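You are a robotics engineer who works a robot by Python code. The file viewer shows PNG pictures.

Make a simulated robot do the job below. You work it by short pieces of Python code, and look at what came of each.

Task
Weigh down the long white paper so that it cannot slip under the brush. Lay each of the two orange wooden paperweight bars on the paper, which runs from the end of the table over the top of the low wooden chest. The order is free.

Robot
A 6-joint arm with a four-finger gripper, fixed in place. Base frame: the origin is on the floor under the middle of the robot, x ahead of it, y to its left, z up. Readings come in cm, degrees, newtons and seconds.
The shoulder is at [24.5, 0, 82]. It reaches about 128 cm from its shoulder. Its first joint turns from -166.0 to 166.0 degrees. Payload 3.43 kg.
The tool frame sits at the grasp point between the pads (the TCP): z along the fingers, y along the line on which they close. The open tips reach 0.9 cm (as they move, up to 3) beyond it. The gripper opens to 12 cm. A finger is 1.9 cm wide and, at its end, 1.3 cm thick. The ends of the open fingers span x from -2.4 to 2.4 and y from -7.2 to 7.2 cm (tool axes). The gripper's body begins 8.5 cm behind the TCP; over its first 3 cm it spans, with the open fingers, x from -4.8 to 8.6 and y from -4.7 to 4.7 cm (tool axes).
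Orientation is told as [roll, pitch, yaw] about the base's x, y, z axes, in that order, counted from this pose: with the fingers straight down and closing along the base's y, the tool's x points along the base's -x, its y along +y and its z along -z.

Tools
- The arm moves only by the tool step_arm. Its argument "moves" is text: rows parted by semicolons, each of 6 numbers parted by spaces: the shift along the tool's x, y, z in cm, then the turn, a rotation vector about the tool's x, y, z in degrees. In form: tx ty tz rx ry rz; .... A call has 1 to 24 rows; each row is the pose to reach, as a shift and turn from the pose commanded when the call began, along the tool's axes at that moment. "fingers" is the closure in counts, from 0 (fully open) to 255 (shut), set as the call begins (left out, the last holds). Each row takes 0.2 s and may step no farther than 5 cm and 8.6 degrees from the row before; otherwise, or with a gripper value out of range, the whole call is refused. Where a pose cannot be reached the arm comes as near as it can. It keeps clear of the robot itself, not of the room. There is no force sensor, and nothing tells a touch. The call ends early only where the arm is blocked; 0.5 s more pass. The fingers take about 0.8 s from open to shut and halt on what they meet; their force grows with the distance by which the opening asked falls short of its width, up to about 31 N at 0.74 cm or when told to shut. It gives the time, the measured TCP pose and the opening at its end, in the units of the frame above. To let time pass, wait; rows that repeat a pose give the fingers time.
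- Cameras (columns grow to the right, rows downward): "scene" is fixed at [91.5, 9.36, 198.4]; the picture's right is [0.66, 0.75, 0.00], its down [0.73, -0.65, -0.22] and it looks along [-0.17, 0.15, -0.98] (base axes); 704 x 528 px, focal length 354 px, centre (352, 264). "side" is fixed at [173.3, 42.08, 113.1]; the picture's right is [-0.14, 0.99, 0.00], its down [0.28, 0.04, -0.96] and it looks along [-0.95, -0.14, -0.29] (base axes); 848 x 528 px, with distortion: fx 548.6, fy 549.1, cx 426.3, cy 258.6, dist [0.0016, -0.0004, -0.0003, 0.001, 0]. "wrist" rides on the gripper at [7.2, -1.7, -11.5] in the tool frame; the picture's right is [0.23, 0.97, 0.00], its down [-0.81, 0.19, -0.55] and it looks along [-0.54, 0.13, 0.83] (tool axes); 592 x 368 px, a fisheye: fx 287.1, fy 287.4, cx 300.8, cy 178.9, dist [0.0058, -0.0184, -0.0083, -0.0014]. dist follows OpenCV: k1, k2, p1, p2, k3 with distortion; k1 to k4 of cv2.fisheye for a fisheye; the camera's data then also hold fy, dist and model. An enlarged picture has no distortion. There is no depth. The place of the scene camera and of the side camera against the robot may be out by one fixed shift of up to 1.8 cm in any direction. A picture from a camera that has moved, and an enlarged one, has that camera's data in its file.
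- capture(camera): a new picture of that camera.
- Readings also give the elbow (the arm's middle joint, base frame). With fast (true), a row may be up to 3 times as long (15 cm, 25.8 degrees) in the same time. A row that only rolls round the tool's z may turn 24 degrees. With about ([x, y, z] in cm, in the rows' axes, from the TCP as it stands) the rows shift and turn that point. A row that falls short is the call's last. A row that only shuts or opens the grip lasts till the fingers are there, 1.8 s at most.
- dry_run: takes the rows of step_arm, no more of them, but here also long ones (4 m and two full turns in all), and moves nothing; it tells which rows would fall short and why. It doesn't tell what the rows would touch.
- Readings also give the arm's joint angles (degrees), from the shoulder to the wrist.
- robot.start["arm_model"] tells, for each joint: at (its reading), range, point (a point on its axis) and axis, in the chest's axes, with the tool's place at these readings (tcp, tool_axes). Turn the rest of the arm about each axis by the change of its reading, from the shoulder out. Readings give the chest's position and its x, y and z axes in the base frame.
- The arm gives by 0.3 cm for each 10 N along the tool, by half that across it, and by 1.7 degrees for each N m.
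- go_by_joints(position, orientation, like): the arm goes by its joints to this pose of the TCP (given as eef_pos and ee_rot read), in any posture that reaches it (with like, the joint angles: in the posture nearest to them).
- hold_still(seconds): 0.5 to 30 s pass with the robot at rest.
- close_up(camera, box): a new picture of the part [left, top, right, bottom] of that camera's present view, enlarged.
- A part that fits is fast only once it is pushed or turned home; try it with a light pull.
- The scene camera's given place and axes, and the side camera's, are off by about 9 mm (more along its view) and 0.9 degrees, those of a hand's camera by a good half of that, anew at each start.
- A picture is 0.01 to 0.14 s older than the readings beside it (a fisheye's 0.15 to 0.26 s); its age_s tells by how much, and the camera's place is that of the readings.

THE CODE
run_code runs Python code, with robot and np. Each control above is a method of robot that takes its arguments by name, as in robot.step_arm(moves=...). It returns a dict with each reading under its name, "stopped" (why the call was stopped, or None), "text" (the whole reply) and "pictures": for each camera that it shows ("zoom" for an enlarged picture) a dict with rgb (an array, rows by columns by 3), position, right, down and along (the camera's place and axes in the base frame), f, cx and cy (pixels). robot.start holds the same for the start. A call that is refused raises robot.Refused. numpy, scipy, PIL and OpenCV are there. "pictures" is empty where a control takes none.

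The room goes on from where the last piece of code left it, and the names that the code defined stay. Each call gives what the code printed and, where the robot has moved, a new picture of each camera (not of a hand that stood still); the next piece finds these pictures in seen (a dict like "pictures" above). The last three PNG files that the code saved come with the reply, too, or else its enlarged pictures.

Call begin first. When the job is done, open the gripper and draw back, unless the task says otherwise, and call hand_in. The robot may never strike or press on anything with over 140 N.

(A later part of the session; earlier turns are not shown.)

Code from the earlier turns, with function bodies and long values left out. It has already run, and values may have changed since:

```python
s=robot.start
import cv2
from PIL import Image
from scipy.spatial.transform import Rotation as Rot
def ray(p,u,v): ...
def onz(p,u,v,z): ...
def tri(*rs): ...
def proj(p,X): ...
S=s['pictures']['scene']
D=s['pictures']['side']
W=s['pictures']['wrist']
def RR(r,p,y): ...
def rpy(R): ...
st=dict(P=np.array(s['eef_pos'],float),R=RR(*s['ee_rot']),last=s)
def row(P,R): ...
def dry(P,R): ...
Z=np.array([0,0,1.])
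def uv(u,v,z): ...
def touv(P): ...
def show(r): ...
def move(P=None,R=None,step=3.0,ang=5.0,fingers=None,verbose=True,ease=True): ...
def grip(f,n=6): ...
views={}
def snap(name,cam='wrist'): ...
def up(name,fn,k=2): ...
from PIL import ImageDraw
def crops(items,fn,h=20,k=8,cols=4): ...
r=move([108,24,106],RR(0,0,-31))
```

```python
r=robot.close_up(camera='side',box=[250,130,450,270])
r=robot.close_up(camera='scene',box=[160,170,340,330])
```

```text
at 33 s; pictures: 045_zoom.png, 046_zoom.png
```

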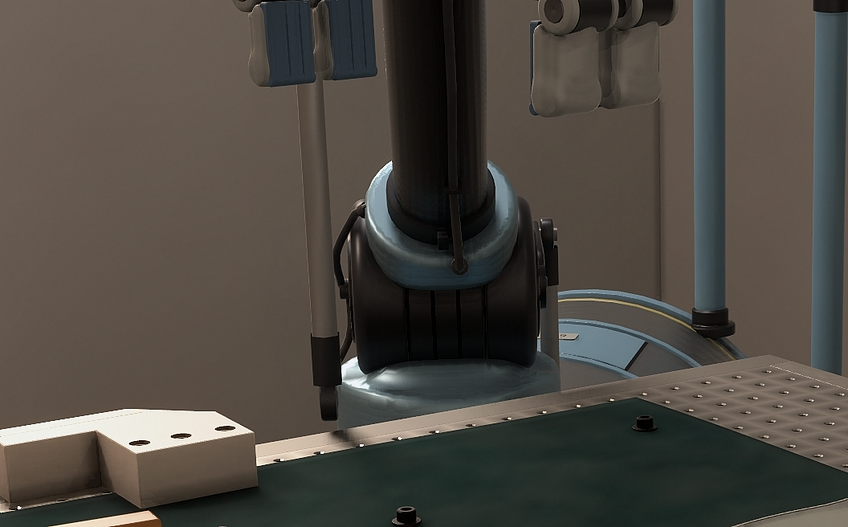

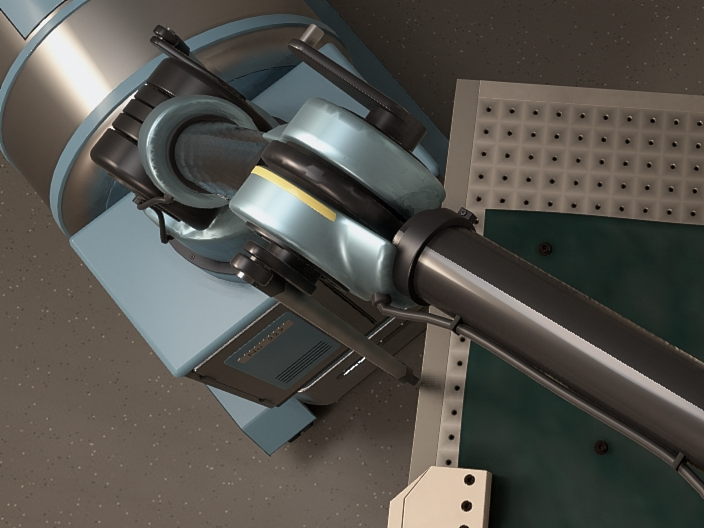

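```python
z1=robot.close_up(camera='side',box=[250,130,450,270])['pictures']['zoom']
z2=robot.close_up(camera='scene',box=[160,170,340,330])['pictures']['zoom']
print({a:b for a,b in z1.items() if a!='rgb'})
x,e=tri(ray(z1,330,420),ray(z2,419,383)); print(x,touv(x),e)
print('table edge',touv(onz(z2,419,383,80.5)),touv(onz(z2,457,80,80.5)))
# earlier pose
print(tri(ray(D,320,168),ray(S,222,250)))
Image.fromarray(seen['side']['rgb']).crop((250,0,480,260)).resize((690,780),Image.LANCZOS).save('a.png')
import os; print(sorted(os.listdir('.')))
```

```text
{'position': array([173.3 ,  42.08, 113.1 ]), 'right': array([-0.14,  0.99,  0.  ]), 'down': array([ 0.28,  0.04, -0.96]), 'along': array([-0.95, -0.14, -0.29]), 'f': 2064.7, 'cx': 711.3, 'cy': 483.6, 'age_s': 0.096}
[59.09  1.93 81.48] [ 43.15 -40.42  81.48] [0.48, 0.48]
table edge [ 42.71 -40.71  80.5 ] [43.11 -7.44 80.5 ]
(array([45.39, -2.01, 96.16]), [0.51, 0.51])
['.link', '.mark', '.new', '.shown', 'a.png', 'b.png', 'now.json', 'pics', 'printed.txt']
at 33 s; pictures: a.png
```

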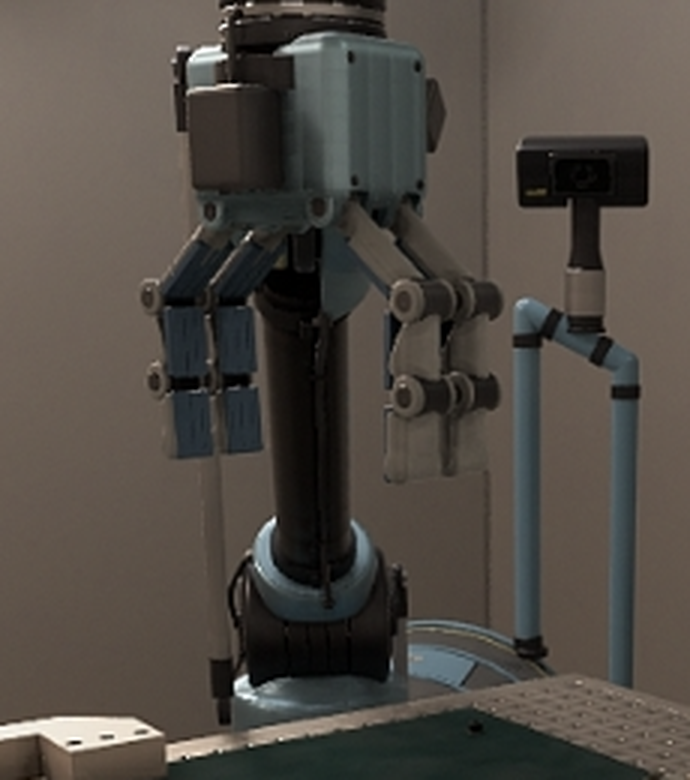

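```python
S0=np.array([24.5,0,82.])
def arm(P,R):
    w=np.array(P,float)-24.3*R[:,2]-S0
    az=np.arctan2(w[1],w[0]); er=np.array([np.cos(az),np.sin(az),0]); el=np.array([-er[1],er[0],0])
    rr=np.hypot(w[0],w[1])-10; d=np.hypot(rr,w[2])
    c=(50**2+d*d-44.2**2)/(100*d)
    if c>1: return None
    a=np.arctan2(w[2],rr)+np.arccos(c)
    E=S0+50*(np.cos(a)*er+np.sin(a)*Z)
    return dict(j2=90-np.degrees(a),E=E,tip=E+1.2*er-7.8*el-38.3*Z,d=d)
def clear(P,R):
    a=arm(P,R)
    if a is None: return -99
    t=touv(a['tip'])
    dd=np.array([42.8-t[0],t[1]+7.4,t[2]-80.5])
    return np.linalg.norm(np.maximum(dd,0)) if dd.max()>0 else dd.max()
print(arm(st['P'],st['R']),clear(st['P'],st['R']))
for P,R in [([85,-5,110],RR(0,0,0)),(uv(70,15,102),RR(0,0,45)),(uv(68,10,85),RR(0,-15,45)),([42.76,-12.47,110.42],RR(0,0,0))]:
    a=arm(P,R); print(a,proj(D,a['tip']))
move([102,22,104],RR(0,0,-31)); print(clear(st['P'],st['R']))
snap('b2')
zo=robot.close_up(camera='side',box=[270,60,450,190])['pictures']['zoom']
r=grip(200); 
zc=robot.close_up(camera='side',box=[270,60,450,190])['pictures']['zoom']
snap('b2c')
Image.fromarray(zo['rgb']).save('a.png');Image.fromarray(zc['rgb']).save('b.png');up('b2c','c.png')
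print(proj(zo,r['eef_pos']),proj(zo,np.array(r['eef_pos'])-3*Z))
```

```text
{'j2': np.float64(43.353488502129274), 'E': array([ 57.49,   9.48, 118.36]), 'tip': array([60.8 ,  2.32, 80.06]), 'd': np.float64(90.7938692552637)} -0.443390271564013
{'j2': np.float64(7.574823269965535), 'E': array([ 31.07,  -0.54, 131.56]), 'tip': array([31.62, -8.42, 93.26]), 'd': np.float64(72.8451426007602)} [316.47 171.73]
{'j2': np.float64(9.084969366706346), 'E': array([ 26.34,   7.68, 131.37]), 'tip': array([34.2 ,  7.03, 93.07]), 'd': np.float64(68.16178858204896)} [370.37 174.96]
{'j2': np.float64(5.248904909072422), 'E': array([ 25.56,   4.45, 131.79]), 'tip': array([33.42,  3.81, 93.49]), 'd': np.float64(49.75026179207078)} [359.05 172.7 ]
{'j2': np.float64(-37.12516052395371), 'E': array([ -0.42,  17.02, 121.87]), 'tip': array([-3.83,  9.9 , 83.57]), 'd': np.float64(54.09336693948484)} [407.58 187.99]
t 34.4 pos [101.89  21.96 104.13] uv [ 87.58 -56.52 104.13] rot [0.0, 0.0, -31.0] w 11.97 j [-16.2, 29.8, 0.0, 84.0, -0.3, 89.2, 47.3] stop None
7.525318511148595
t 37.3 pos [101.88  21.95 104.22] uv [ 87.56 -56.52 104.22] rot [-0.1, 0.1, -31.1] w 2.6 j [-16.2, 30.0, 0.0, 83.9, -0.3, 89.4, 47.2] stop None
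[401.7  421.58] [405.09 512.59]
at 38 s; pictures: scene, wrist, side, a.png, b.png, c.png
```

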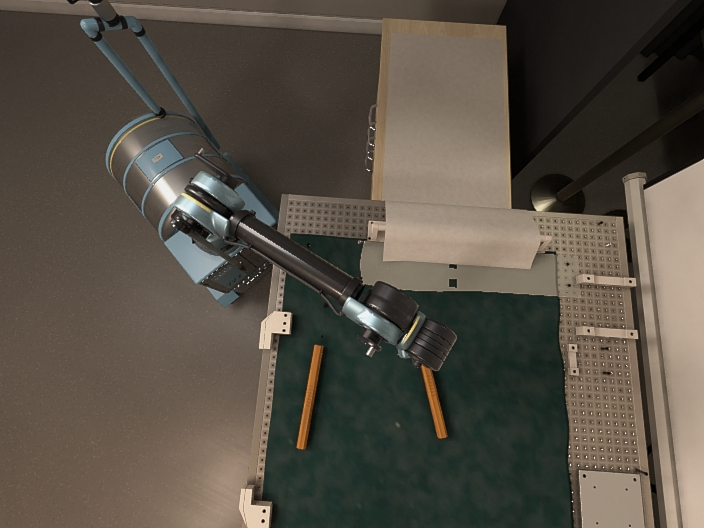

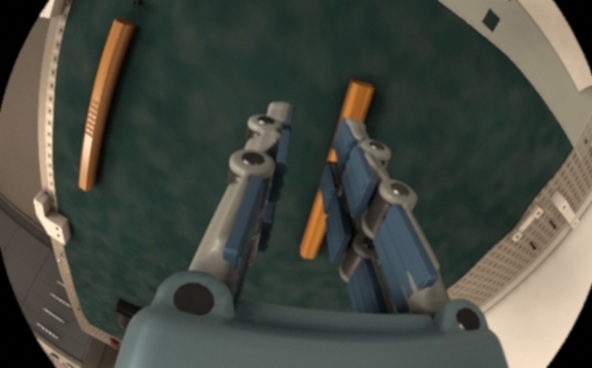

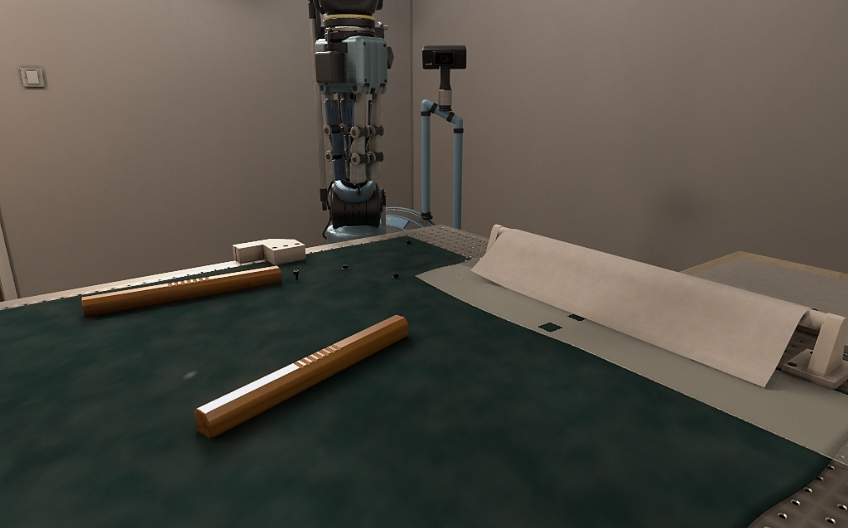

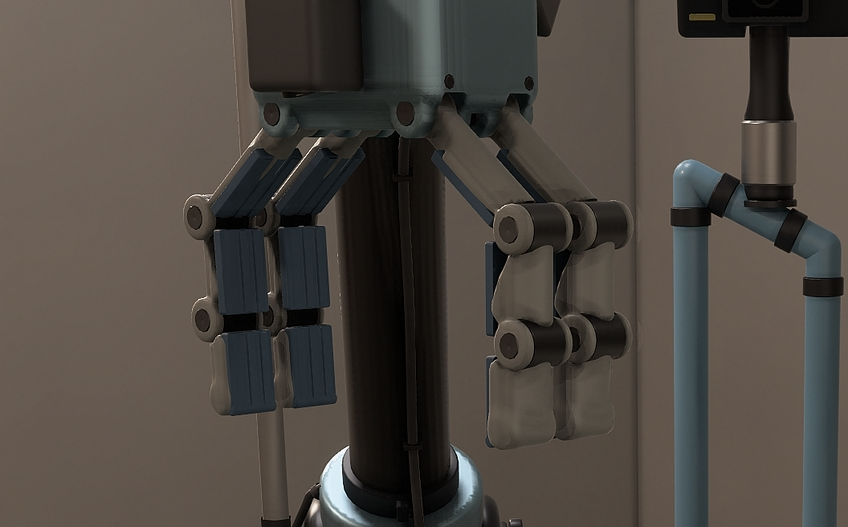

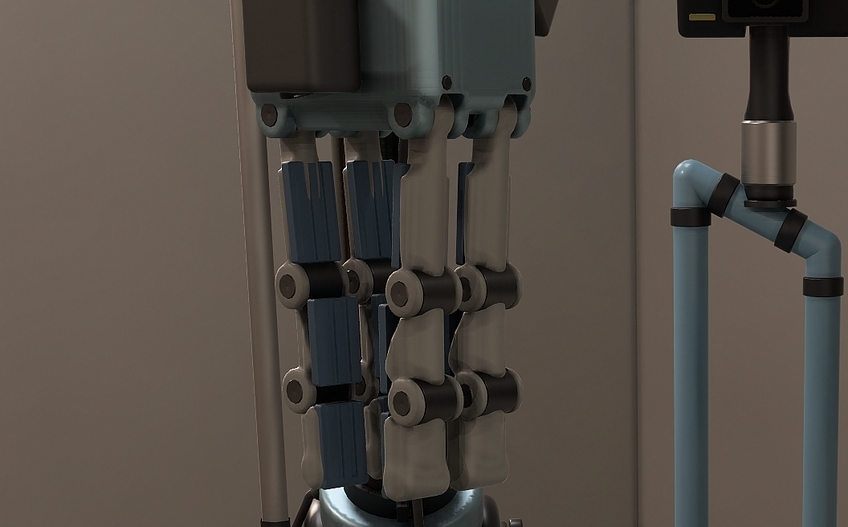

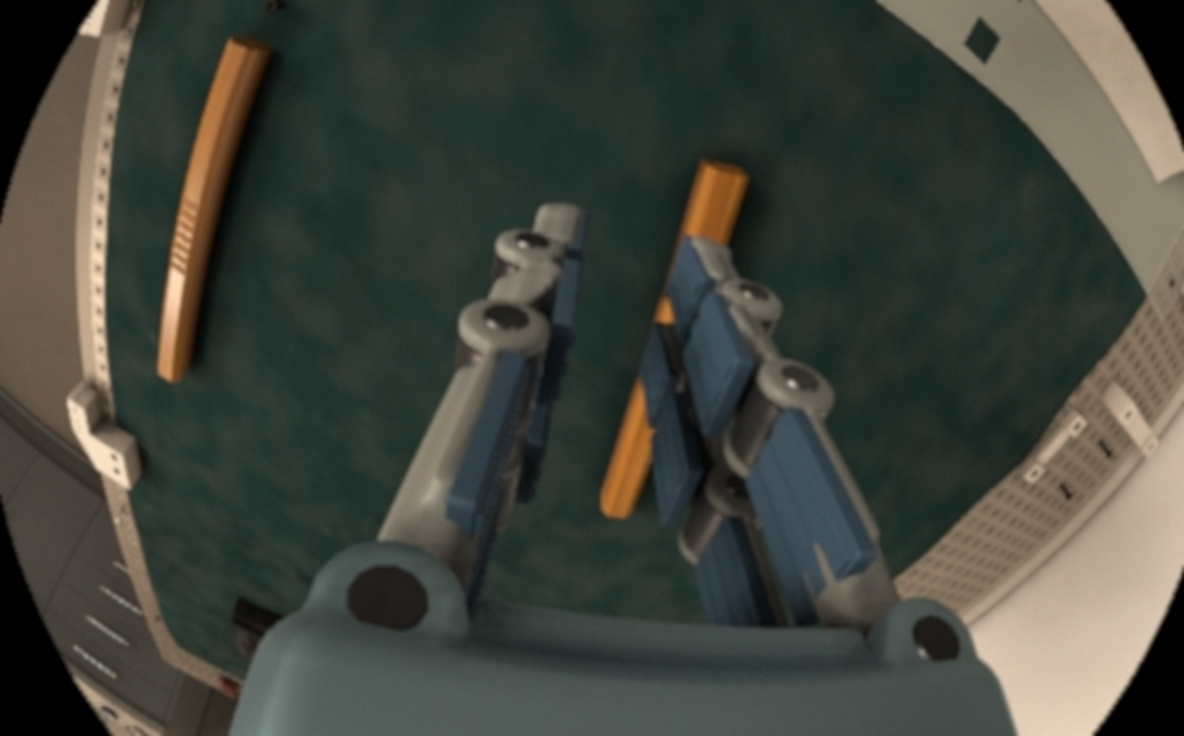

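```python
grip(0)
from scipy.optimize import least_squares
dat=[((85.05,-4.96,110.13),5.7,84.6),((107.85,23.92,106.12),40.9,73.9),((101.89,21.96,104.13),29.8,84.0),((68.41,33.31,110.17),-.3,85.5),((38.72,60.2,101.92),8.8,95.8),((29.34,69.18,84.77),22.6,114.5),((42.76,-12.47,110.42),-38.6,70.9),((89.86,19.89,108.14),14.8,85.5)]
def f(p):
    L2,c,h,o=p;e=[]
    for P,a,b in dat:
        a=np.radians(a);b=np.radians(b+o)
        e+=[np.hypot(P[0]-24.5,P[1])-(50*np.sin(a)+L2*np.sin(b)+c),P[2]-(82+50*np.cos(a)+L2*np.cos(b)-h)]
    return e
q=least_squares(f,[44,10,24,0]);print(q.x,q.fun)
L2,cc,hh,_=q.x
def arm(P,R):
    w=np.array(P,float)-24.3*R[:,2]-S0+(hh-24.3)*Z
    az=np.arctan2(w[1],w[0]); er=np.array([np.cos(az),np.sin(az),0]); el=np.array([-er[1],er[0],0])
    rr=np.hypot(w[0],w[1])-cc; d=np.hypot(rr,w[2])
    c=(50**2+d*d-L2**2)/(100*d)
    if c>1: return None
    a=np.arctan2(w[2],rr)+np.arccos(c)
    E=S0+50*(np.cos(a)*er+np.sin(a)*Z)
    return dict(j2=90-np.degrees(a),E=E,tip=E+1.2*er-7.8*el-38.3*Z,d=d)
print(arm([107.85,23.92,106.12],RR(0,0,-31)))
move([98,-2,102],RR(0,0,-50)); snap('a1')
move([88,-3,98],RR(0,0,-50)); snap('a2')
up('b2','a.png');up('a1','b.png');up('a2','c.png')
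```

```text
t 39.8 pos [101.88  22.   104.2 ] uv [ 87.6  -56.48 104.2 ] rot [-0.3, -0.3, -31.0] w 11.95 j [-16.3, 30.0, 0.0, 84.0, -0.6, 89.3, 47.4] stop None
[43.7  11.6  22.86  3.47] [ 0.52 -0.23 -0.26 -0.37  0.34 -0.33  0.09  0.25 -0.52  0.41 -0.06 -0.04
 -0.37  0.43  0.26 -0.13]
{'j2': np.float64(40.27335743176841), 'E': array([ 55.57,   8.92, 120.15]), 'tip': array([58.87,  1.75, 81.85]), 'd': np.float64(88.5990404571574)}
t 42.7 pos [ 97.81  -2.19 102.08] uv [ 67.61 -70.71 102.08] rot [0.0, -0.1, -50.2] w 11.95 j [1.7, 20.5, 0.0, 91.1, 0.0, 89.2, 48.4] stop None
t 45.1 pos [87.88 -2.88 98.14] uv [ 60.1  -64.18  98.14] rot [0.1, 0.0, -50.0] w 11.95 j [2.7, 9.5, 0.0, 99.8, 0.0, 89.1, 47.3] stop None
at 46 s; pictures: scene, wrist, side, a.png, b.png, c.png
```

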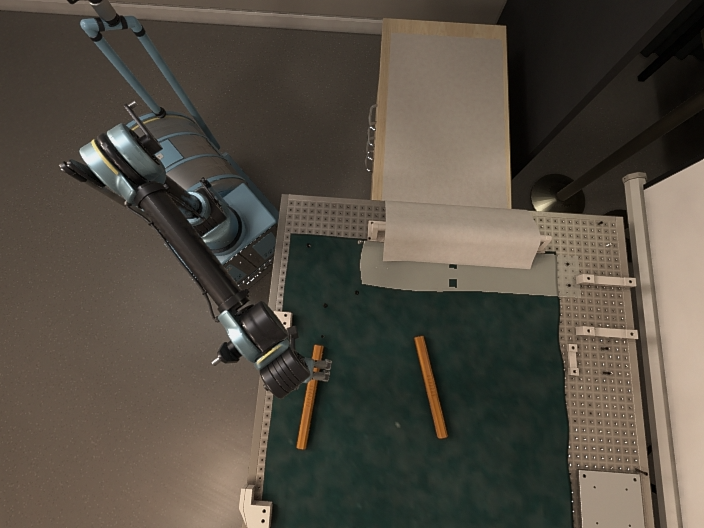

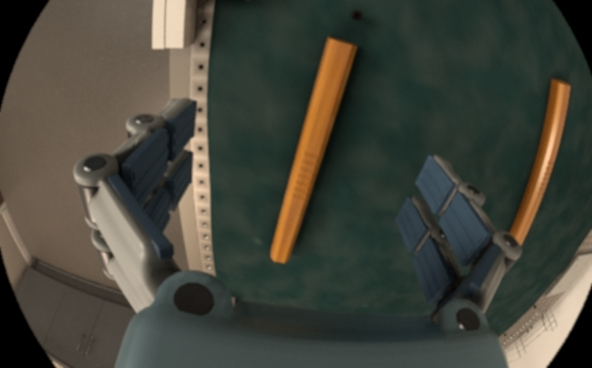

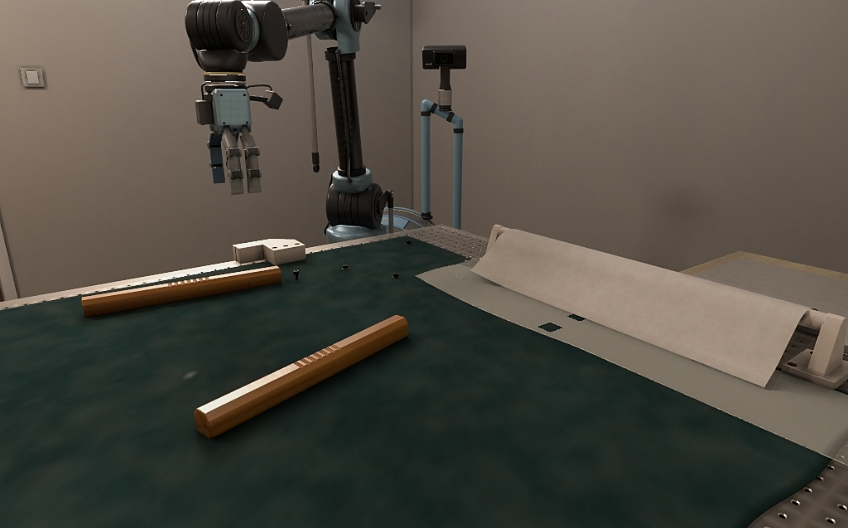

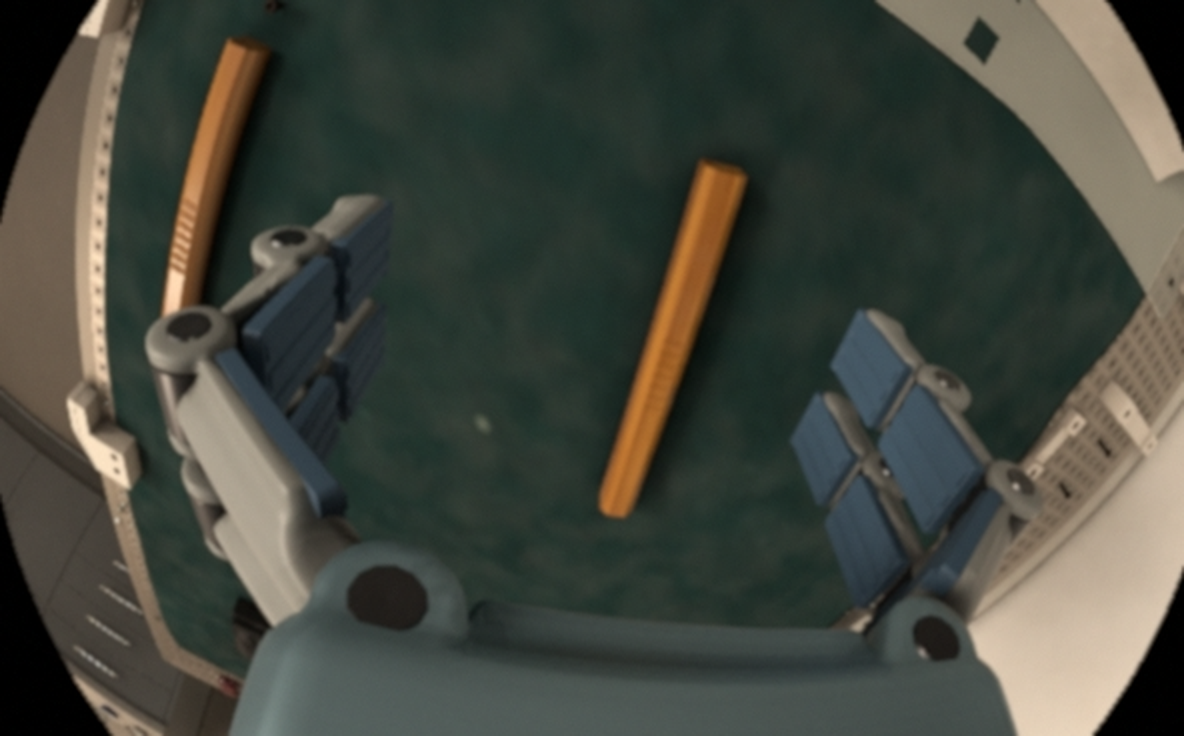

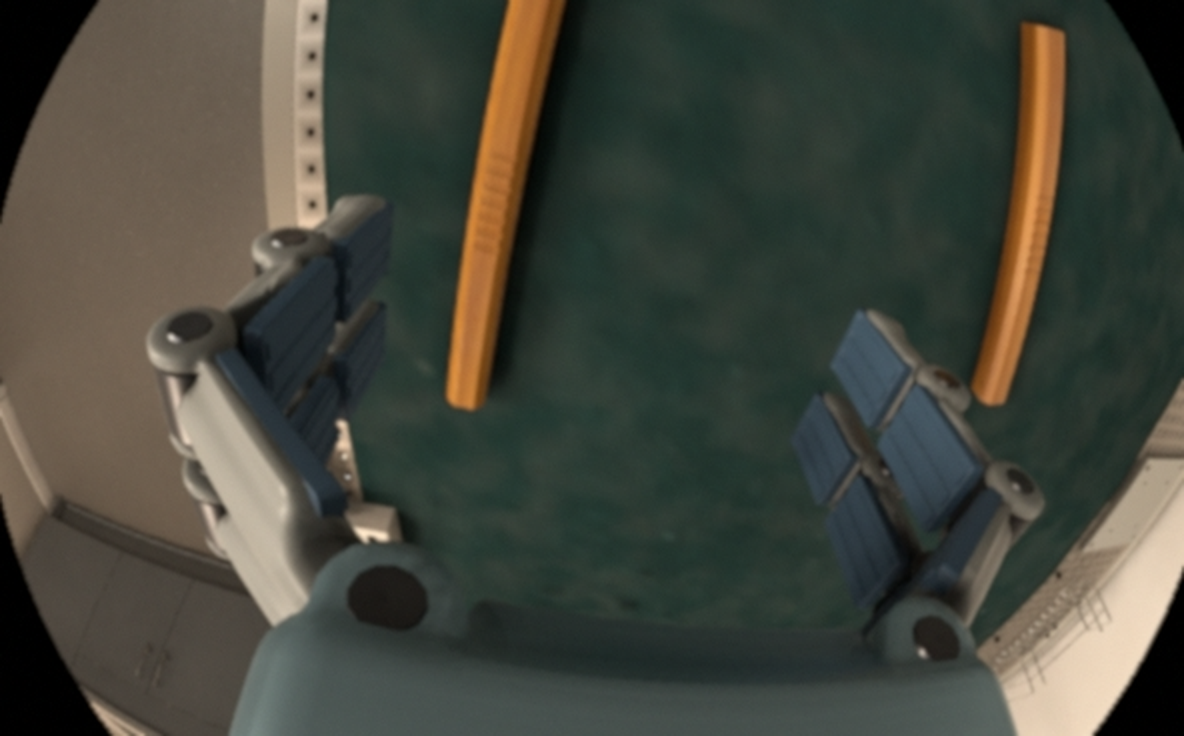

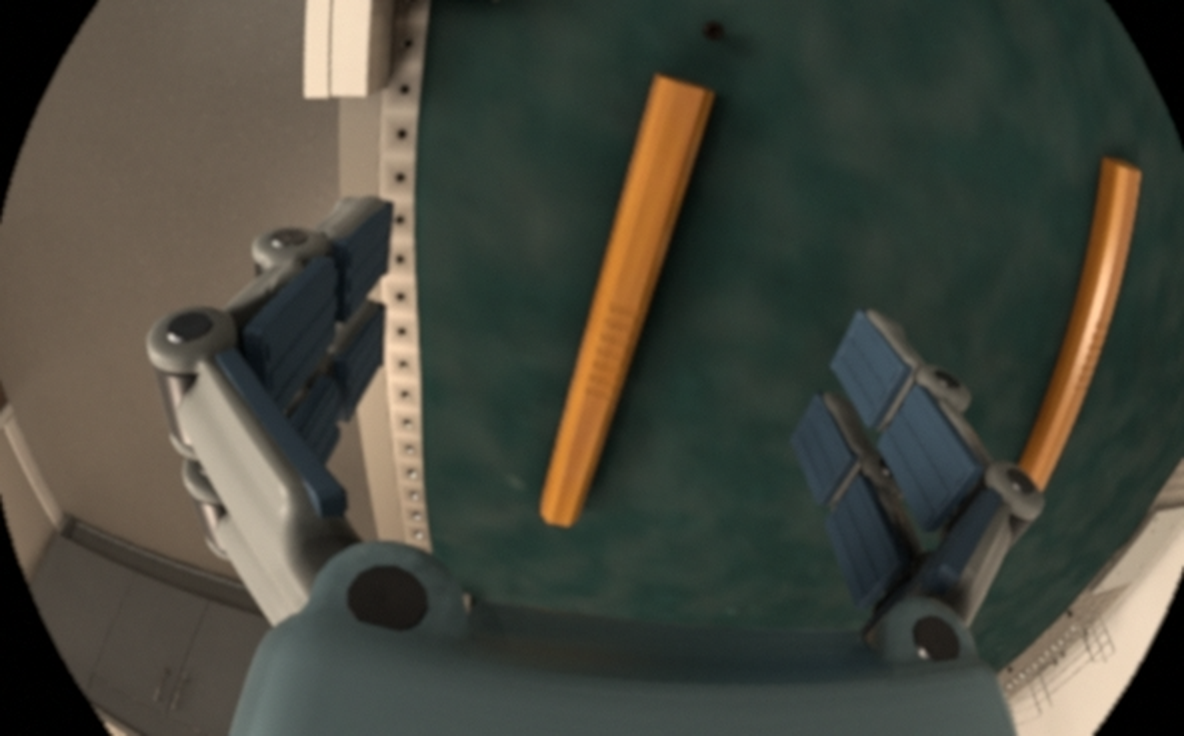

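```python
views['S']=S;views['D']=D
# picks in 2x wrist pixels
pts={
'Afar':[('a1',465,407),('a2',557,525),('b1',139,319),('b2c',171,380),('D',85,297),('S',302,448.5)],
'Bfar':[('b1',573,457),('b2',613,517),('a1',991,404),('w1',666,581),('w2',66,343),('D',202,411),('S',443.5,437.5)],
'spot':[('b1',436,356),('b2',483,424),('w1',624,492),('w2',68,235),('D',190,375),('S',397,425)],
'sq':[('b2',982,41),('w2',421,446),('w3',87,424),('w1',1026,411),('D',550,327),('S',453,283)],
'screw':[('a2',713,30),('w1',746,166),('b2',274,5),('D',296.5,271)],
'screw2':[('w2',385,113),('w1',943,189),('D',396,274.5),('S',357,292.5)],
'near':[('w3',395,160),('w4',171,204),('w5',399,170)],
'far':[('w2',1161,362),('w3',1091,353),('w4',1118,415),('w5',1172,400),('S',383,18.5),('D',740,250.2)],
'hand1':[('w3',768,224),('w4',678,260),('w5',885,241)],'hand2':[('w3',864,254),('w4',819,296),('w5',984,279)],
'pc':[('w2',1139,372),('w3',1049,366),('w4',1068,437),('w5',1133,410),('S',391,33),('D',742.5,256.8)],
'pap':[('w2',507,241),('b2',1156,181),('b1',1136,114),('w1',1058,224),('D',472,271),('S',383.5,261)],
}
def px(n,u,v): return (u,v) if n in 'SD' else (u/2-.25,v/2-.25)
def cor(p,c):
    B=np.array([p['right'],p['down'],p['along']]).T
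    B2=B@Rot.from_rotvec(c[3:],degrees=True).as_matrix()
    q=dict(p);q['position']=p['position']+B@c[:3];q['right'],q['down'],q['along']=B2.T
    return q
names=list(pts)
X0=np.array([tri(*[ray(views[n],*px(n,u,v)) for n,u,v in pts[k]])[0] for k in names])
for k,x in zip(names,X0):
    print(k,x,tri(*[ray(views[n],*px(n,u,v)) for n,u,v in pts[k] if n not in 'SD']))
Rs=RR(*s['ee_rot']);Ps=np.array(s['eef_pos'])
fing=[((2.4,5.98,.9),(863,311)),((.5,5.98,.9),(833,361)),((-.5,5.98,.9),(821,394)),((-2.4,5.98,.9),(792,440)),((2.4,-5.98,.9),(391,203)),((-.5,-5.98,.9),(384,303))]
for X,uvp in fing: print(proj(W,Ps+Rs@X)*2,uvp)
def res(p):
    cw,cs,cd=p[:6],p[6:12],p[12:18];X=p[18:].reshape(-1,3);e=[]
    for k,x in zip(names,X):
        for n,u,v in pts[k]:
            q=cor(views[n],cs if n=='S' else cd if n=='D' else cw)
            e+=list((proj(q,x)-px(n,u,v))/1.0)
    for Xf,uvp in fing: e+=list((proj(cor(W,cw),Ps+Rs@Xf)-px('w',*uvp))/3)
    e+=list(cw[:3]/.35)+list(cw[3:]/.4)+list(cs[:3]/1.2)+list(cs[3:]/.7)+list(cd[:3]/1.2)+list(cd[3:]/.7)
    return np.array(e)
o=least_squares(res,np.r_[np.zeros(18),X0.ravel()],loss='soft_l1')
print(o.x[:18].reshape(3,6),np.sqrt(np.mean(o.fun**2)))
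cw,cs,cd=o.x[:6],o.x[6:12],o.x[12:18]
XX=dict(zip(names,o.x[18:].reshape(-1,3)))
for k in names: print(k,XX[k],touv(XX[k]))
```

```text
Afar [105.34 -19.99  83.43] (array([106.32, -20.79,  82.04]), [0.08, 0.12, 0.22, 0.2])
Bfar [130.4   13.22  83.41] (array([131.68,  13.38,  82.48]), [0.26, 0.1, 0.29, 0.4, 0.36])
spot [119.55   5.41  80.72] (array([120.39,   5.6 ,  79.96]), [0.13, 0.08, 0.06, 0.23])
sq [99.59 48.88 80.75] (array([100.28,  49.44,  79.99]), [0.18, 0.12, 0.09, 0.1])
screw [84.95  5.69 82.47] (array([85.06,  5.67, 81.12]), [0.15, 0.03, 0.19])
screw2 [80.62 22.53 81.56] (array([81.34, 23.15, 80.06]), [0.14, 0.14])
near [56.6  53.37 63.61] (array([56.6 , 53.37, 63.61]), [0.09, 0.05, 0.07])
far [ -6.21 115.94  64.74] (array([ -7.27, 118.11,  62.85]), [0.24, 0.07, 0.11, 0.07])
hand1 [30.17 81.22 55.04] (array([30.17, 81.22, 55.04]), [0.06, 0.05, 0.03])
hand2 [21.19 90.23 55.16] (array([21.19, 90.23, 55.16]), [0.02, 0.01, 0.03])
pc [  2.02 113.31  64.81] (array([  1.23, 115.31,  62.95]), [0.16, 0.07, 0.28, 0.23])
pap [88.32 34.82 96.08] (array([ 86.57,  25.68, 108.49]), [17.17, 10.59, 16.8, 14.58])
[848.54 299.05] (863, 311)
[819.99 358.16] (833, 361)
[805.45 386.83] (821, 394)
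[779.17 436.58] (792, 440)
[380.96 194.09] (391, 203)
[374.91 299.82] (384, 303)
[[-0.37 -0.27  0.07 -0.35  0.1  -0.05]
 [ 1.55  0.18  0.81 -0.17  0.24 -0.12]
 [ 0.26 -0.38 -2.89 -1.32 -0.05 -0.24]] 23.47752046746284
Afar [105.99 -20.68  82.38] [ 60.33 -89.57  82.38]
Bfar [131.7   13.26  82.44] [102.5  -83.75  82.44]
spot [120.72   5.19  79.6 ] [ 89.03 -81.69  79.6 ]
sq [100.4   49.46  79.86] [105.97 -36.02  79.86]
screw [85.    5.35 80.88] [ 63.89 -56.32  80.88]
screw2 [81.53 23.04 79.9 ] [ 73.94 -41.35  79.9 ]
near [56.94 53.27 63.4 ] [77.93 -2.6  63.4 ]
far [ -7.52 118.67  62.48] [78.6  89.23 62.48]
hand1 [30.46 81.19 54.9 ] [78.95 35.87 54.9 ]
hand2 [21.45 90.17 55.07] [78.92 48.59 55.07]
pc [  0.96 116.11  62.5 ] [82.78 81.43 62.5 ]
pap [107.34  54.25  91.32] [114.26 -37.54  91.32]
at 46 s; pictures: none, as the robot has not moved
```

```python
pts['pap']=[('w2',507,241),('w1',1058,224),('D',472,271),('S',383.5,261)]
pts['pap2']=[('b2',1156,181),('b1',1136,114),('D',765,387),('S',531,268.5)]
pts['pap2']=pts['pap2'][2:]
names=list(pts)
X0=np.array([tri(*[ray(views[n],*px(n,u,v)) for n,u,v in pts[k]])[0] for k in names])
def cor(p,c):
    B=np.array([p['right'],p['down'],p['along']]).T
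    B2=B@Rot.from_rotvec(c[3:6],degrees=True).as_matrix()
    q=dict(p);q['position']=p['position']+B@c[:3];q['right'],q['down'],q['along']=B2.T
    if len(c)>6:
        q['f']=p['f']*(1+c[6]/100); q['fy']=p.get('fy',p['f'])*(1+c[6]/100)
    return q
def res(p,fs):
    cw,cs,cd=p[:7],p[7:14],p[14:21];X=p[21:].reshape(-1,3);e=[]
    for k,x in zip(names,X):
        for n,u,v in pts[k]:
            q=cor(views[n],cs if n=='S' else cd if n=='D' else cw)
            e+=list((proj(q,x)-px(n,u,v))/1.0)
    for Xf,uvp in fing: e+=list((proj(cor(W,cw),Ps+Rs@Xf)-px('w',*uvp))/3)
    e+=list(cw[:3]/.35)+list(cw[3:6]/.4)+list(cs[:3]/1.2)+list(cs[3:6]/.7)+list(cd[:3]/1.2)+list(cd[3:6]/.7)+[cw[6]/fs,cs[6]/fs,cd[6]/fs]
    return np.array(e)
for fs in (1.0,0.01):
    o=least_squares(res,np.r_[np.zeros(21),X0.ravel()],loss='soft_l1',args=(fs,))
    print(o.x[:21].reshape(3,7),np.sqrt(np.mean(o.fun**2)))
    cw,cs,cd=o.x[:7],o.x[7:14],o.x[14:21]
    XX=dict(zip(names,o.x[21:].reshape(-1,3)))
    for k in names: print(k,XX[k],touv(XX[k]))
```

```text
[[-0.35 -0.15  0.13  0.01  0.08 -0.02 -0.  ]
 [ 0.86  0.25  0.84 -0.15  0.47 -0.31  0.62]
 [-0.26  0.39 -1.58 -0.89  0.03 -0.12 -0.03]] 0.574488818024624
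Afar [105.8  -20.4   82.46] [ 60.39 -89.24  82.46]
Bfar [131.44  13.26  82.41] [102.32 -83.57  82.41]
spot [120.49   5.26  79.59] [ 88.92 -81.48  79.59]
sq [100.27  49.28  79.81] [105.75 -36.06  79.81]
screw [84.96  5.37 80.93] [ 63.87 -56.28  80.93]
screw2 [81.42 22.88 79.96] [ 73.75 -41.4   79.96]
near [56.84 53.19 63.41] [77.8  -2.58 63.41]
far [ -6.92 117.56  62.92] [78.23 88.02 62.92]
hand1 [30.38 81.04 54.84] [78.79 35.82 54.84]
hand2 [21.39 90.   55.02] [78.76 48.51 55.02]
pc [  1.41 115.04  62.91] [82.35 80.35 62.91]
pap [79.44 36.58 80.79] [ 82.03 -30.3   80.79]
pap2 [114.16  72.61  80.18] [132.07 -29.38  80.18]
[[-0.35 -0.15  0.13  0.    0.08 -0.02 -0.  ]
 [ 0.89  0.1   1.53 -0.23  0.45 -0.31  0.  ]
 [-0.27  0.39 -1.62 -0.88  0.04 -0.12 -0.  ]] 0.5790281982462645
Afar [105.8  -20.4   82.47] [ 60.39 -89.24  82.47]
Bfar [131.45  13.25  82.41] [102.32 -83.58  82.41]
spot [120.49   5.26  79.59] [ 88.92 -81.48  79.59]
sq [100.28  49.29  79.81] [105.76 -36.06  79.81]
screw [84.96  5.37 80.93] [ 63.87 -56.28  80.93]
screw2 [81.43 22.88 79.96] [ 73.76 -41.4   79.96]
near [56.84 53.19 63.41] [77.8  -2.58 63.41]
far [ -6.93 117.58  62.92] [78.24 88.04 62.92]
hand1 [30.38 81.04 54.85] [78.79 35.82 54.85]
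hand2 [21.39 90.   55.02] [78.76 48.51 55.02]
pc [  1.4  115.06  62.91] [82.35 80.37 62.91]
pap [79.44 36.58 80.79] [ 82.04 -30.3   80.79]
pap2 [114.18  72.62  80.19] [132.08 -29.39  80.19]
at 46 s; pictures: none, as the robot has not moved
```

```python
def projN(p,X):
    v=np.array(X,float)-p['position']
    c=v@np.array([p['right'],p['down'],p['along']]).T
    xy=c[:,:2]/c[:,2:]
    if p.get('model')=='fisheye':
        K=np.array([[p['f'],0,p['cx']],[0,p['fy'],p['cy']],[0,0,1]])
        return cv2.fisheye.distortPoints(np.ascontiguousarray(xy[None]),K,np.array(p['dist']))[0]
    return xy*[p['f'],p.get('fy',p['f'])]+[p['cx'],p['cy']]
def norm_xy(p,uvs):
    if p.get('model')=='fisheye':
        K=np.array([[p['f'],0,p['cx']],[0,p['fy'],p['cy']],[0,0,1]])
        return cv2.fisheye.undistortPoints(np.array(uvs,float)[None],K,np.array(p['dist']))[0]
    return (np.array(uvs,float)-[p['cx'],p['cy']])/[p['f'],p.get('fy',p['f'])]
def barpts(x,y,z,yaw,L=30,Wd=2.5,H=2.7,pitch=0):
    sec=[(-Wd/2,0),(Wd/2,0),(Wd/2,H-.7),(Wd/2-.65,H),(-Wd/2+.65,H),(-Wd/2,H-.7)]
    P=np.array([(a*L/2,b,c) for a in(-1,1) for b,c in sec])
    return P@Rot.from_euler('yz',[pitch,yaw],degrees=True).as_matrix().T+[x,y,z]
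def omask(p,k=4,thr=45):
    im=cv2.resize(p['rgb'].astype(np.float32),None,fx=k,fy=k,interpolation=cv2.INTER_CUBIC)
    return ((im[...,0]-im[...,2]>thr)&(im[...,0]>1.25*im[...,1])).astype(np.uint8)
def contour(p,X,k=4,thr=45):
    m=omask(p,k,thr); m=cv2.morphologyEx(m,cv2.MORPH_CLOSE,np.ones((15,15),np.uint8))
    cs_,_=cv2.findContours(m,cv2.RETR_EXTERNAL,cv2.CHAIN_APPROX_NONE)
    c0=proj(p,X)*k
    c=max([c for c in cs_ if len(c)>100],key=lambda c:cv2.pointPolygonTest(c,(float(c0[0]),float(c0[1])),True))
    c=(c[::8,0]+.5)/k-.5
    h,w=p['rgb'].shape[:2]
    return c[(c[:,1]>2)&(c[:,1]<h-3)&(c[:,0]>2)&(c[:,0]<w-3)]
from scipy.spatial import ConvexHull
def sil(p,P,cn):
    c=(P-p['position'])@np.array([p['right'],p['down'],p['along']]).T
    h=ConvexHull(c[:,:2]/c[:,2:]).equations
    return (cn@h[:,:2].T+h[:,2]).max(1)*p['f']
def fitbar(vn,x0,free=(0,1,2,3,4,5)):
    ps=[cor(views[n],cw) for n in vn]
    cn=[norm_xy(p,contour(p,np.array(x0[:3])+1.5*Z)) for p in ps]
    x0=np.array(x0,float);free=list(free)
    def f(a):
        x=x0.copy();x[free]=a
        return np.concatenate([sil(p,barpts(*x),c) for p,c in zip(ps,cn)])
    o=least_squares(f,x0[free],loss='soft_l1',f_scale=.7);x=x0.copy();x[free]=o.x
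    return x,np.median(np.abs(o.fun))
A,e=fitbar(['a1','a2','w1','b1','b2c'],[96,-9,79.7,-50,30,2.5,2.7]);print(A,e)
B,e=fitbar(['a1','b1','b2'],[118.5,21,79.7,-31,30,2.5,2.7]);print(B,e)
```

```text
[ 95.81  -8.83  80.38 -50.43  29.79   2.6    2.7 ] 0.6683513213325023
[118.34  20.87  79.91 -29.77  30.17   2.78   2.7 ] 0.29109150823911706
at 46 s; pictures: none, as the robot has not moved
```

```python
def ax(y): return np.array([np.cos(np.radians(y)),np.sin(np.radians(y)),0])
def pathclear(ps):
    out=[]
    for (P0,Ra),(P1,Rb) in zip(ps[:-1],ps[1:]):
        w=Rot.from_matrix(Ra.T@Rb).as_rotvec()
        out.append(round(float(min(clear(np.array(P0)+(np.array(P1)-np.array(P0))*f,Ra@Rot.from_rotvec(w*f).as_matrix()) for f in np.linspace(0,1,30))),1))
    return out
yA=-50.3; cA=np.array([95.9,-8.9,79.8]); RA=RR(0,-10,yA)
gA=cA-1.9*ax(yA)+3.7*Z
RP=RR(0,-10,45)
farP=uv(101,45,67.1); nearP=uv(101,24,67.1)
path=[(gA,RA),(gA+16*Z,RA),(uv(75,-20,102),RR(0,-10,20)),(uv(85,25,98),RP),(uv(92,38,82),RP),(farP+4*Z,RP),(farP,RP)]
print(pathclear(path))
for P,R in path+[(nearP,RP)]:
    a=arm(P,R);print(touv(P),round(a['j2'],1),touv(a['tip']),round(a['d'],1),dry(P,R))
move(gA+7*Z,RA,fingers=120)
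snap('a3');up('a3','a.png')
zz=robot.close_up(camera='side',box=[70,170,330,335])
```

```text
[20.7, 24.7, 8.6, 3.9, 6.9, 13.3]
[ 61.69 -72.21  83.5 ] 21.8 [ 24.54 -37.28  90.14] 60.9 every row is in reach
[ 61.69 -72.21  99.5 ] 15.2 [ 20.95 -33.22  91.95] 68.8 every row is in reach
[ 75. -20. 102.] -0.9 [ 17.61 -25.13  93.69] 59.9 every row is in reach
[85. 25. 98.] 25.5 [ 40.53 -11.22  88.85] 75.3 every row is in reach
[92. 38. 82.] 46.1 [51.41 -0.47 78.38] 81.2 every row is in reach
[101.   45.   71.1] 67.8 [59.51  5.85 62.58] 90.1 every row is in reach
[101.   45.   67.1] 69.5 [59.93  6.18 61.22] 89.7 every row is in reach
[101.   24.   67.1] 53.6 [57.7  -5.12 73.37] 78.3 every row is in reach
t 47.3 pos [94.49 -7.64 90.62] uv [ 61.41 -72.22  90.62] rot [-0.2, -9.8, -50.1] w 6.34 j [3.8, 16.4, 0.0, 108.4, -7.2, 82.5, 46.8] stop None
at 48 s; pictures: scene, wrist, side, a.png
```

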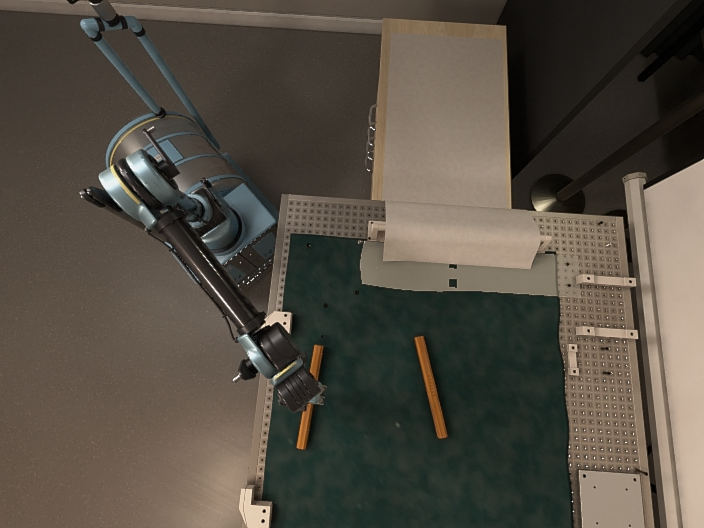

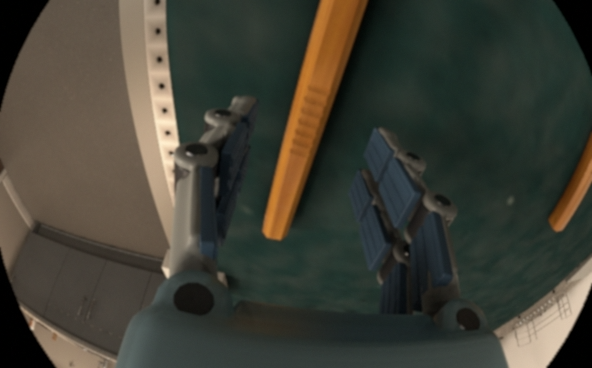

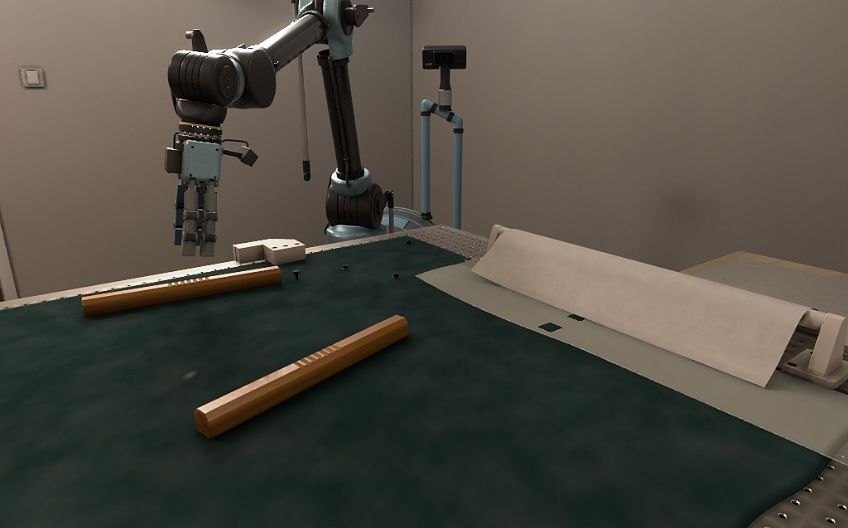

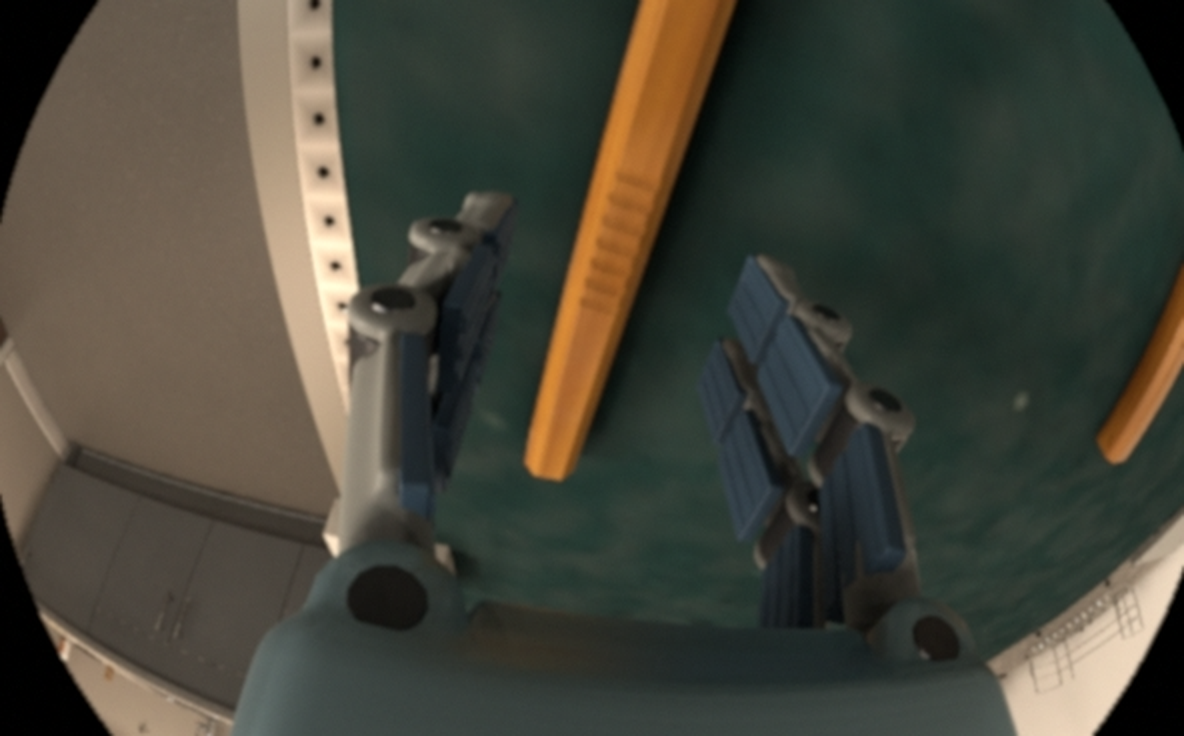

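```python
A,e=fitbar(['a1','a2','a3'],[96,-9,79.7,-50,30,2.7,2.7]);print(A,e)
A2,e=fitbar(['a3'],[96,-9,79.85,-50,30,2.7,2.7],free=(0,1,3,5));print(A2,e)
yA=(A[3]+A2[3])/2;cA=np.r_[(A[:2]+A2[:2])/2,79.8];RA=RR(0,-10,yA);gA=cA-1.9*ax(yA)+3.7*Z
move(gA+1*Z,RA,step=1.5)
snap('a4');up('a4','a.png')
zz=robot.close_up(camera='side',box=[120,230,270,325])['pictures']['zoom'];Image.fromarray(zz['rgb']).save('b.png')
```

```text
[ 96.    -9.02  79.79 -50.5   30.31   2.77   2.7 ] 0.21310408852440396
[ 96.03  -9.09  79.85 -50.47  30.     2.75   2.7 ] 0.0873321131984333
t 49.8 pos [94.63 -7.79 84.7 ] uv [ 61.41 -72.42  84.7 ] rot [0.0, -10.0, -50.2] w 6.34 j [3.9, 19.2, 0.0, 115.7, -7.3, 82.3, 47.0] stop None
at 50 s; pictures: scene, wrist, side, a.png, b.png
```

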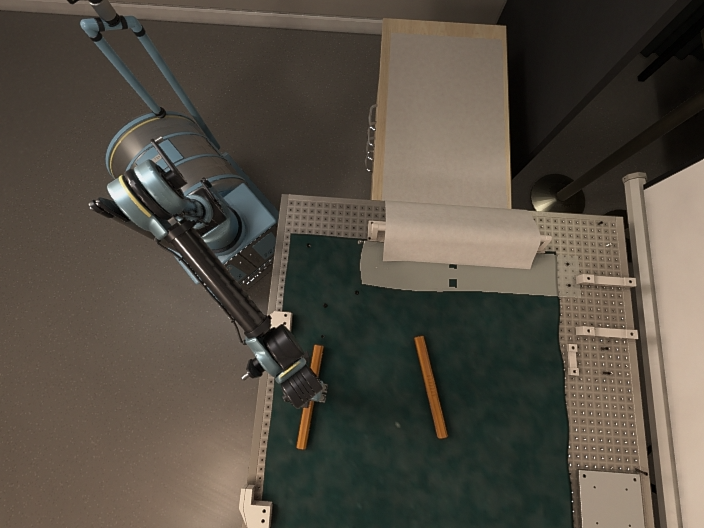

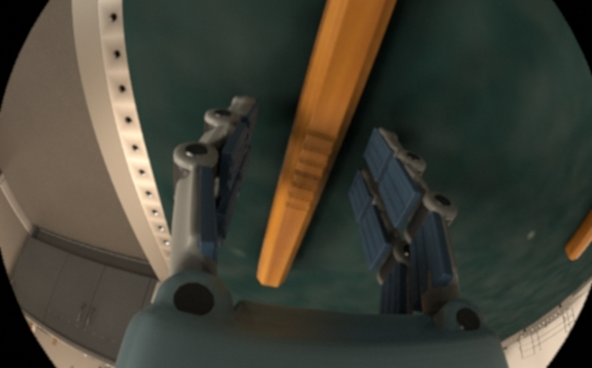

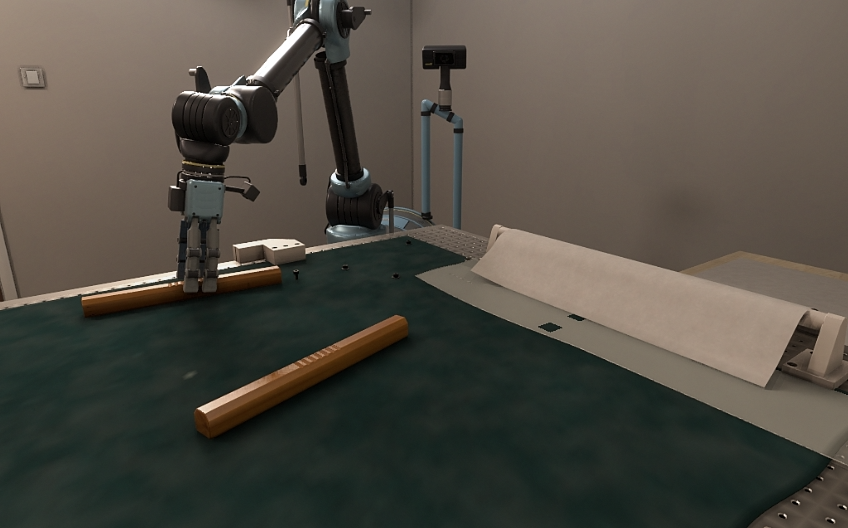

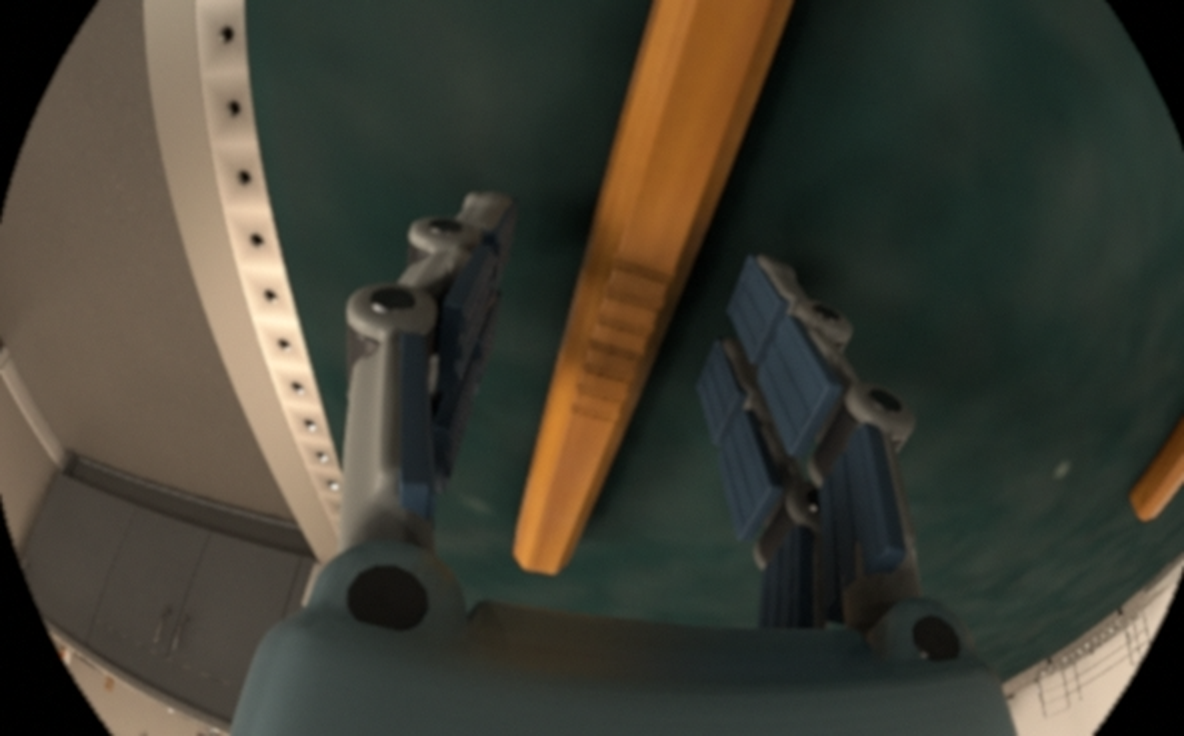

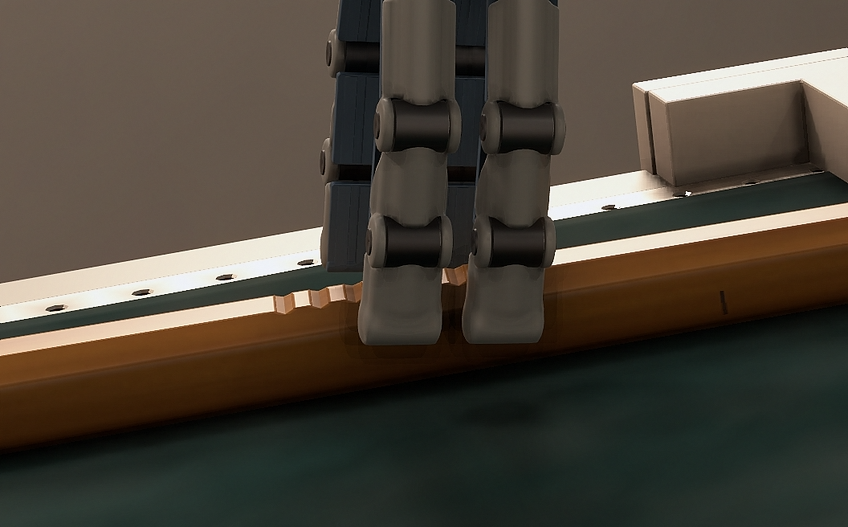

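```python
move(gA,RA,step=1)
grip(180,4)
zz=robot.close_up(camera='side',box=[120,230,270,325])['pictures']['zoom'];Image.fromarray(zz['rgb']).save('a.png')
r=grip(255)
snap('a5');up('a5','c.png')
zz=robot.close_up(camera='side',box=[120,230,270,325])['pictures']['zoom'];Image.fromarray(zz['rgb']).save('b.png')
gAm=np.array(r['eef_pos'])
```

```text
t 51.5 pos [94.63 -7.73 83.75] uv [ 61.45 -72.38  83.75] rot [0.0, -10.0, -50.2] w 6.34 j [3.9, 19.8, 0.0, 116.9, -7.3, 82.3, 46.9] stop None
t 53.1 pos [94.74 -7.9  83.71] uv [ 61.41 -72.58  83.71] rot [-0.1, -9.9, -50.2] w 3.57 j [3.9, 19.8, 0.0, 116.9, -7.3, 82.4, 47.0] stop None
t 54.7 pos [94.78 -7.85 83.76] uv [ 61.47 -72.57  83.76] rot [-0.2, -10.0, -50.4] w 2.73 j [3.9, 19.9, 0.0, 116.8, -7.4, 82.5, 46.9] stop None
at 55 s; pictures: scene, wrist, side, a.png, c.png, b.png
```

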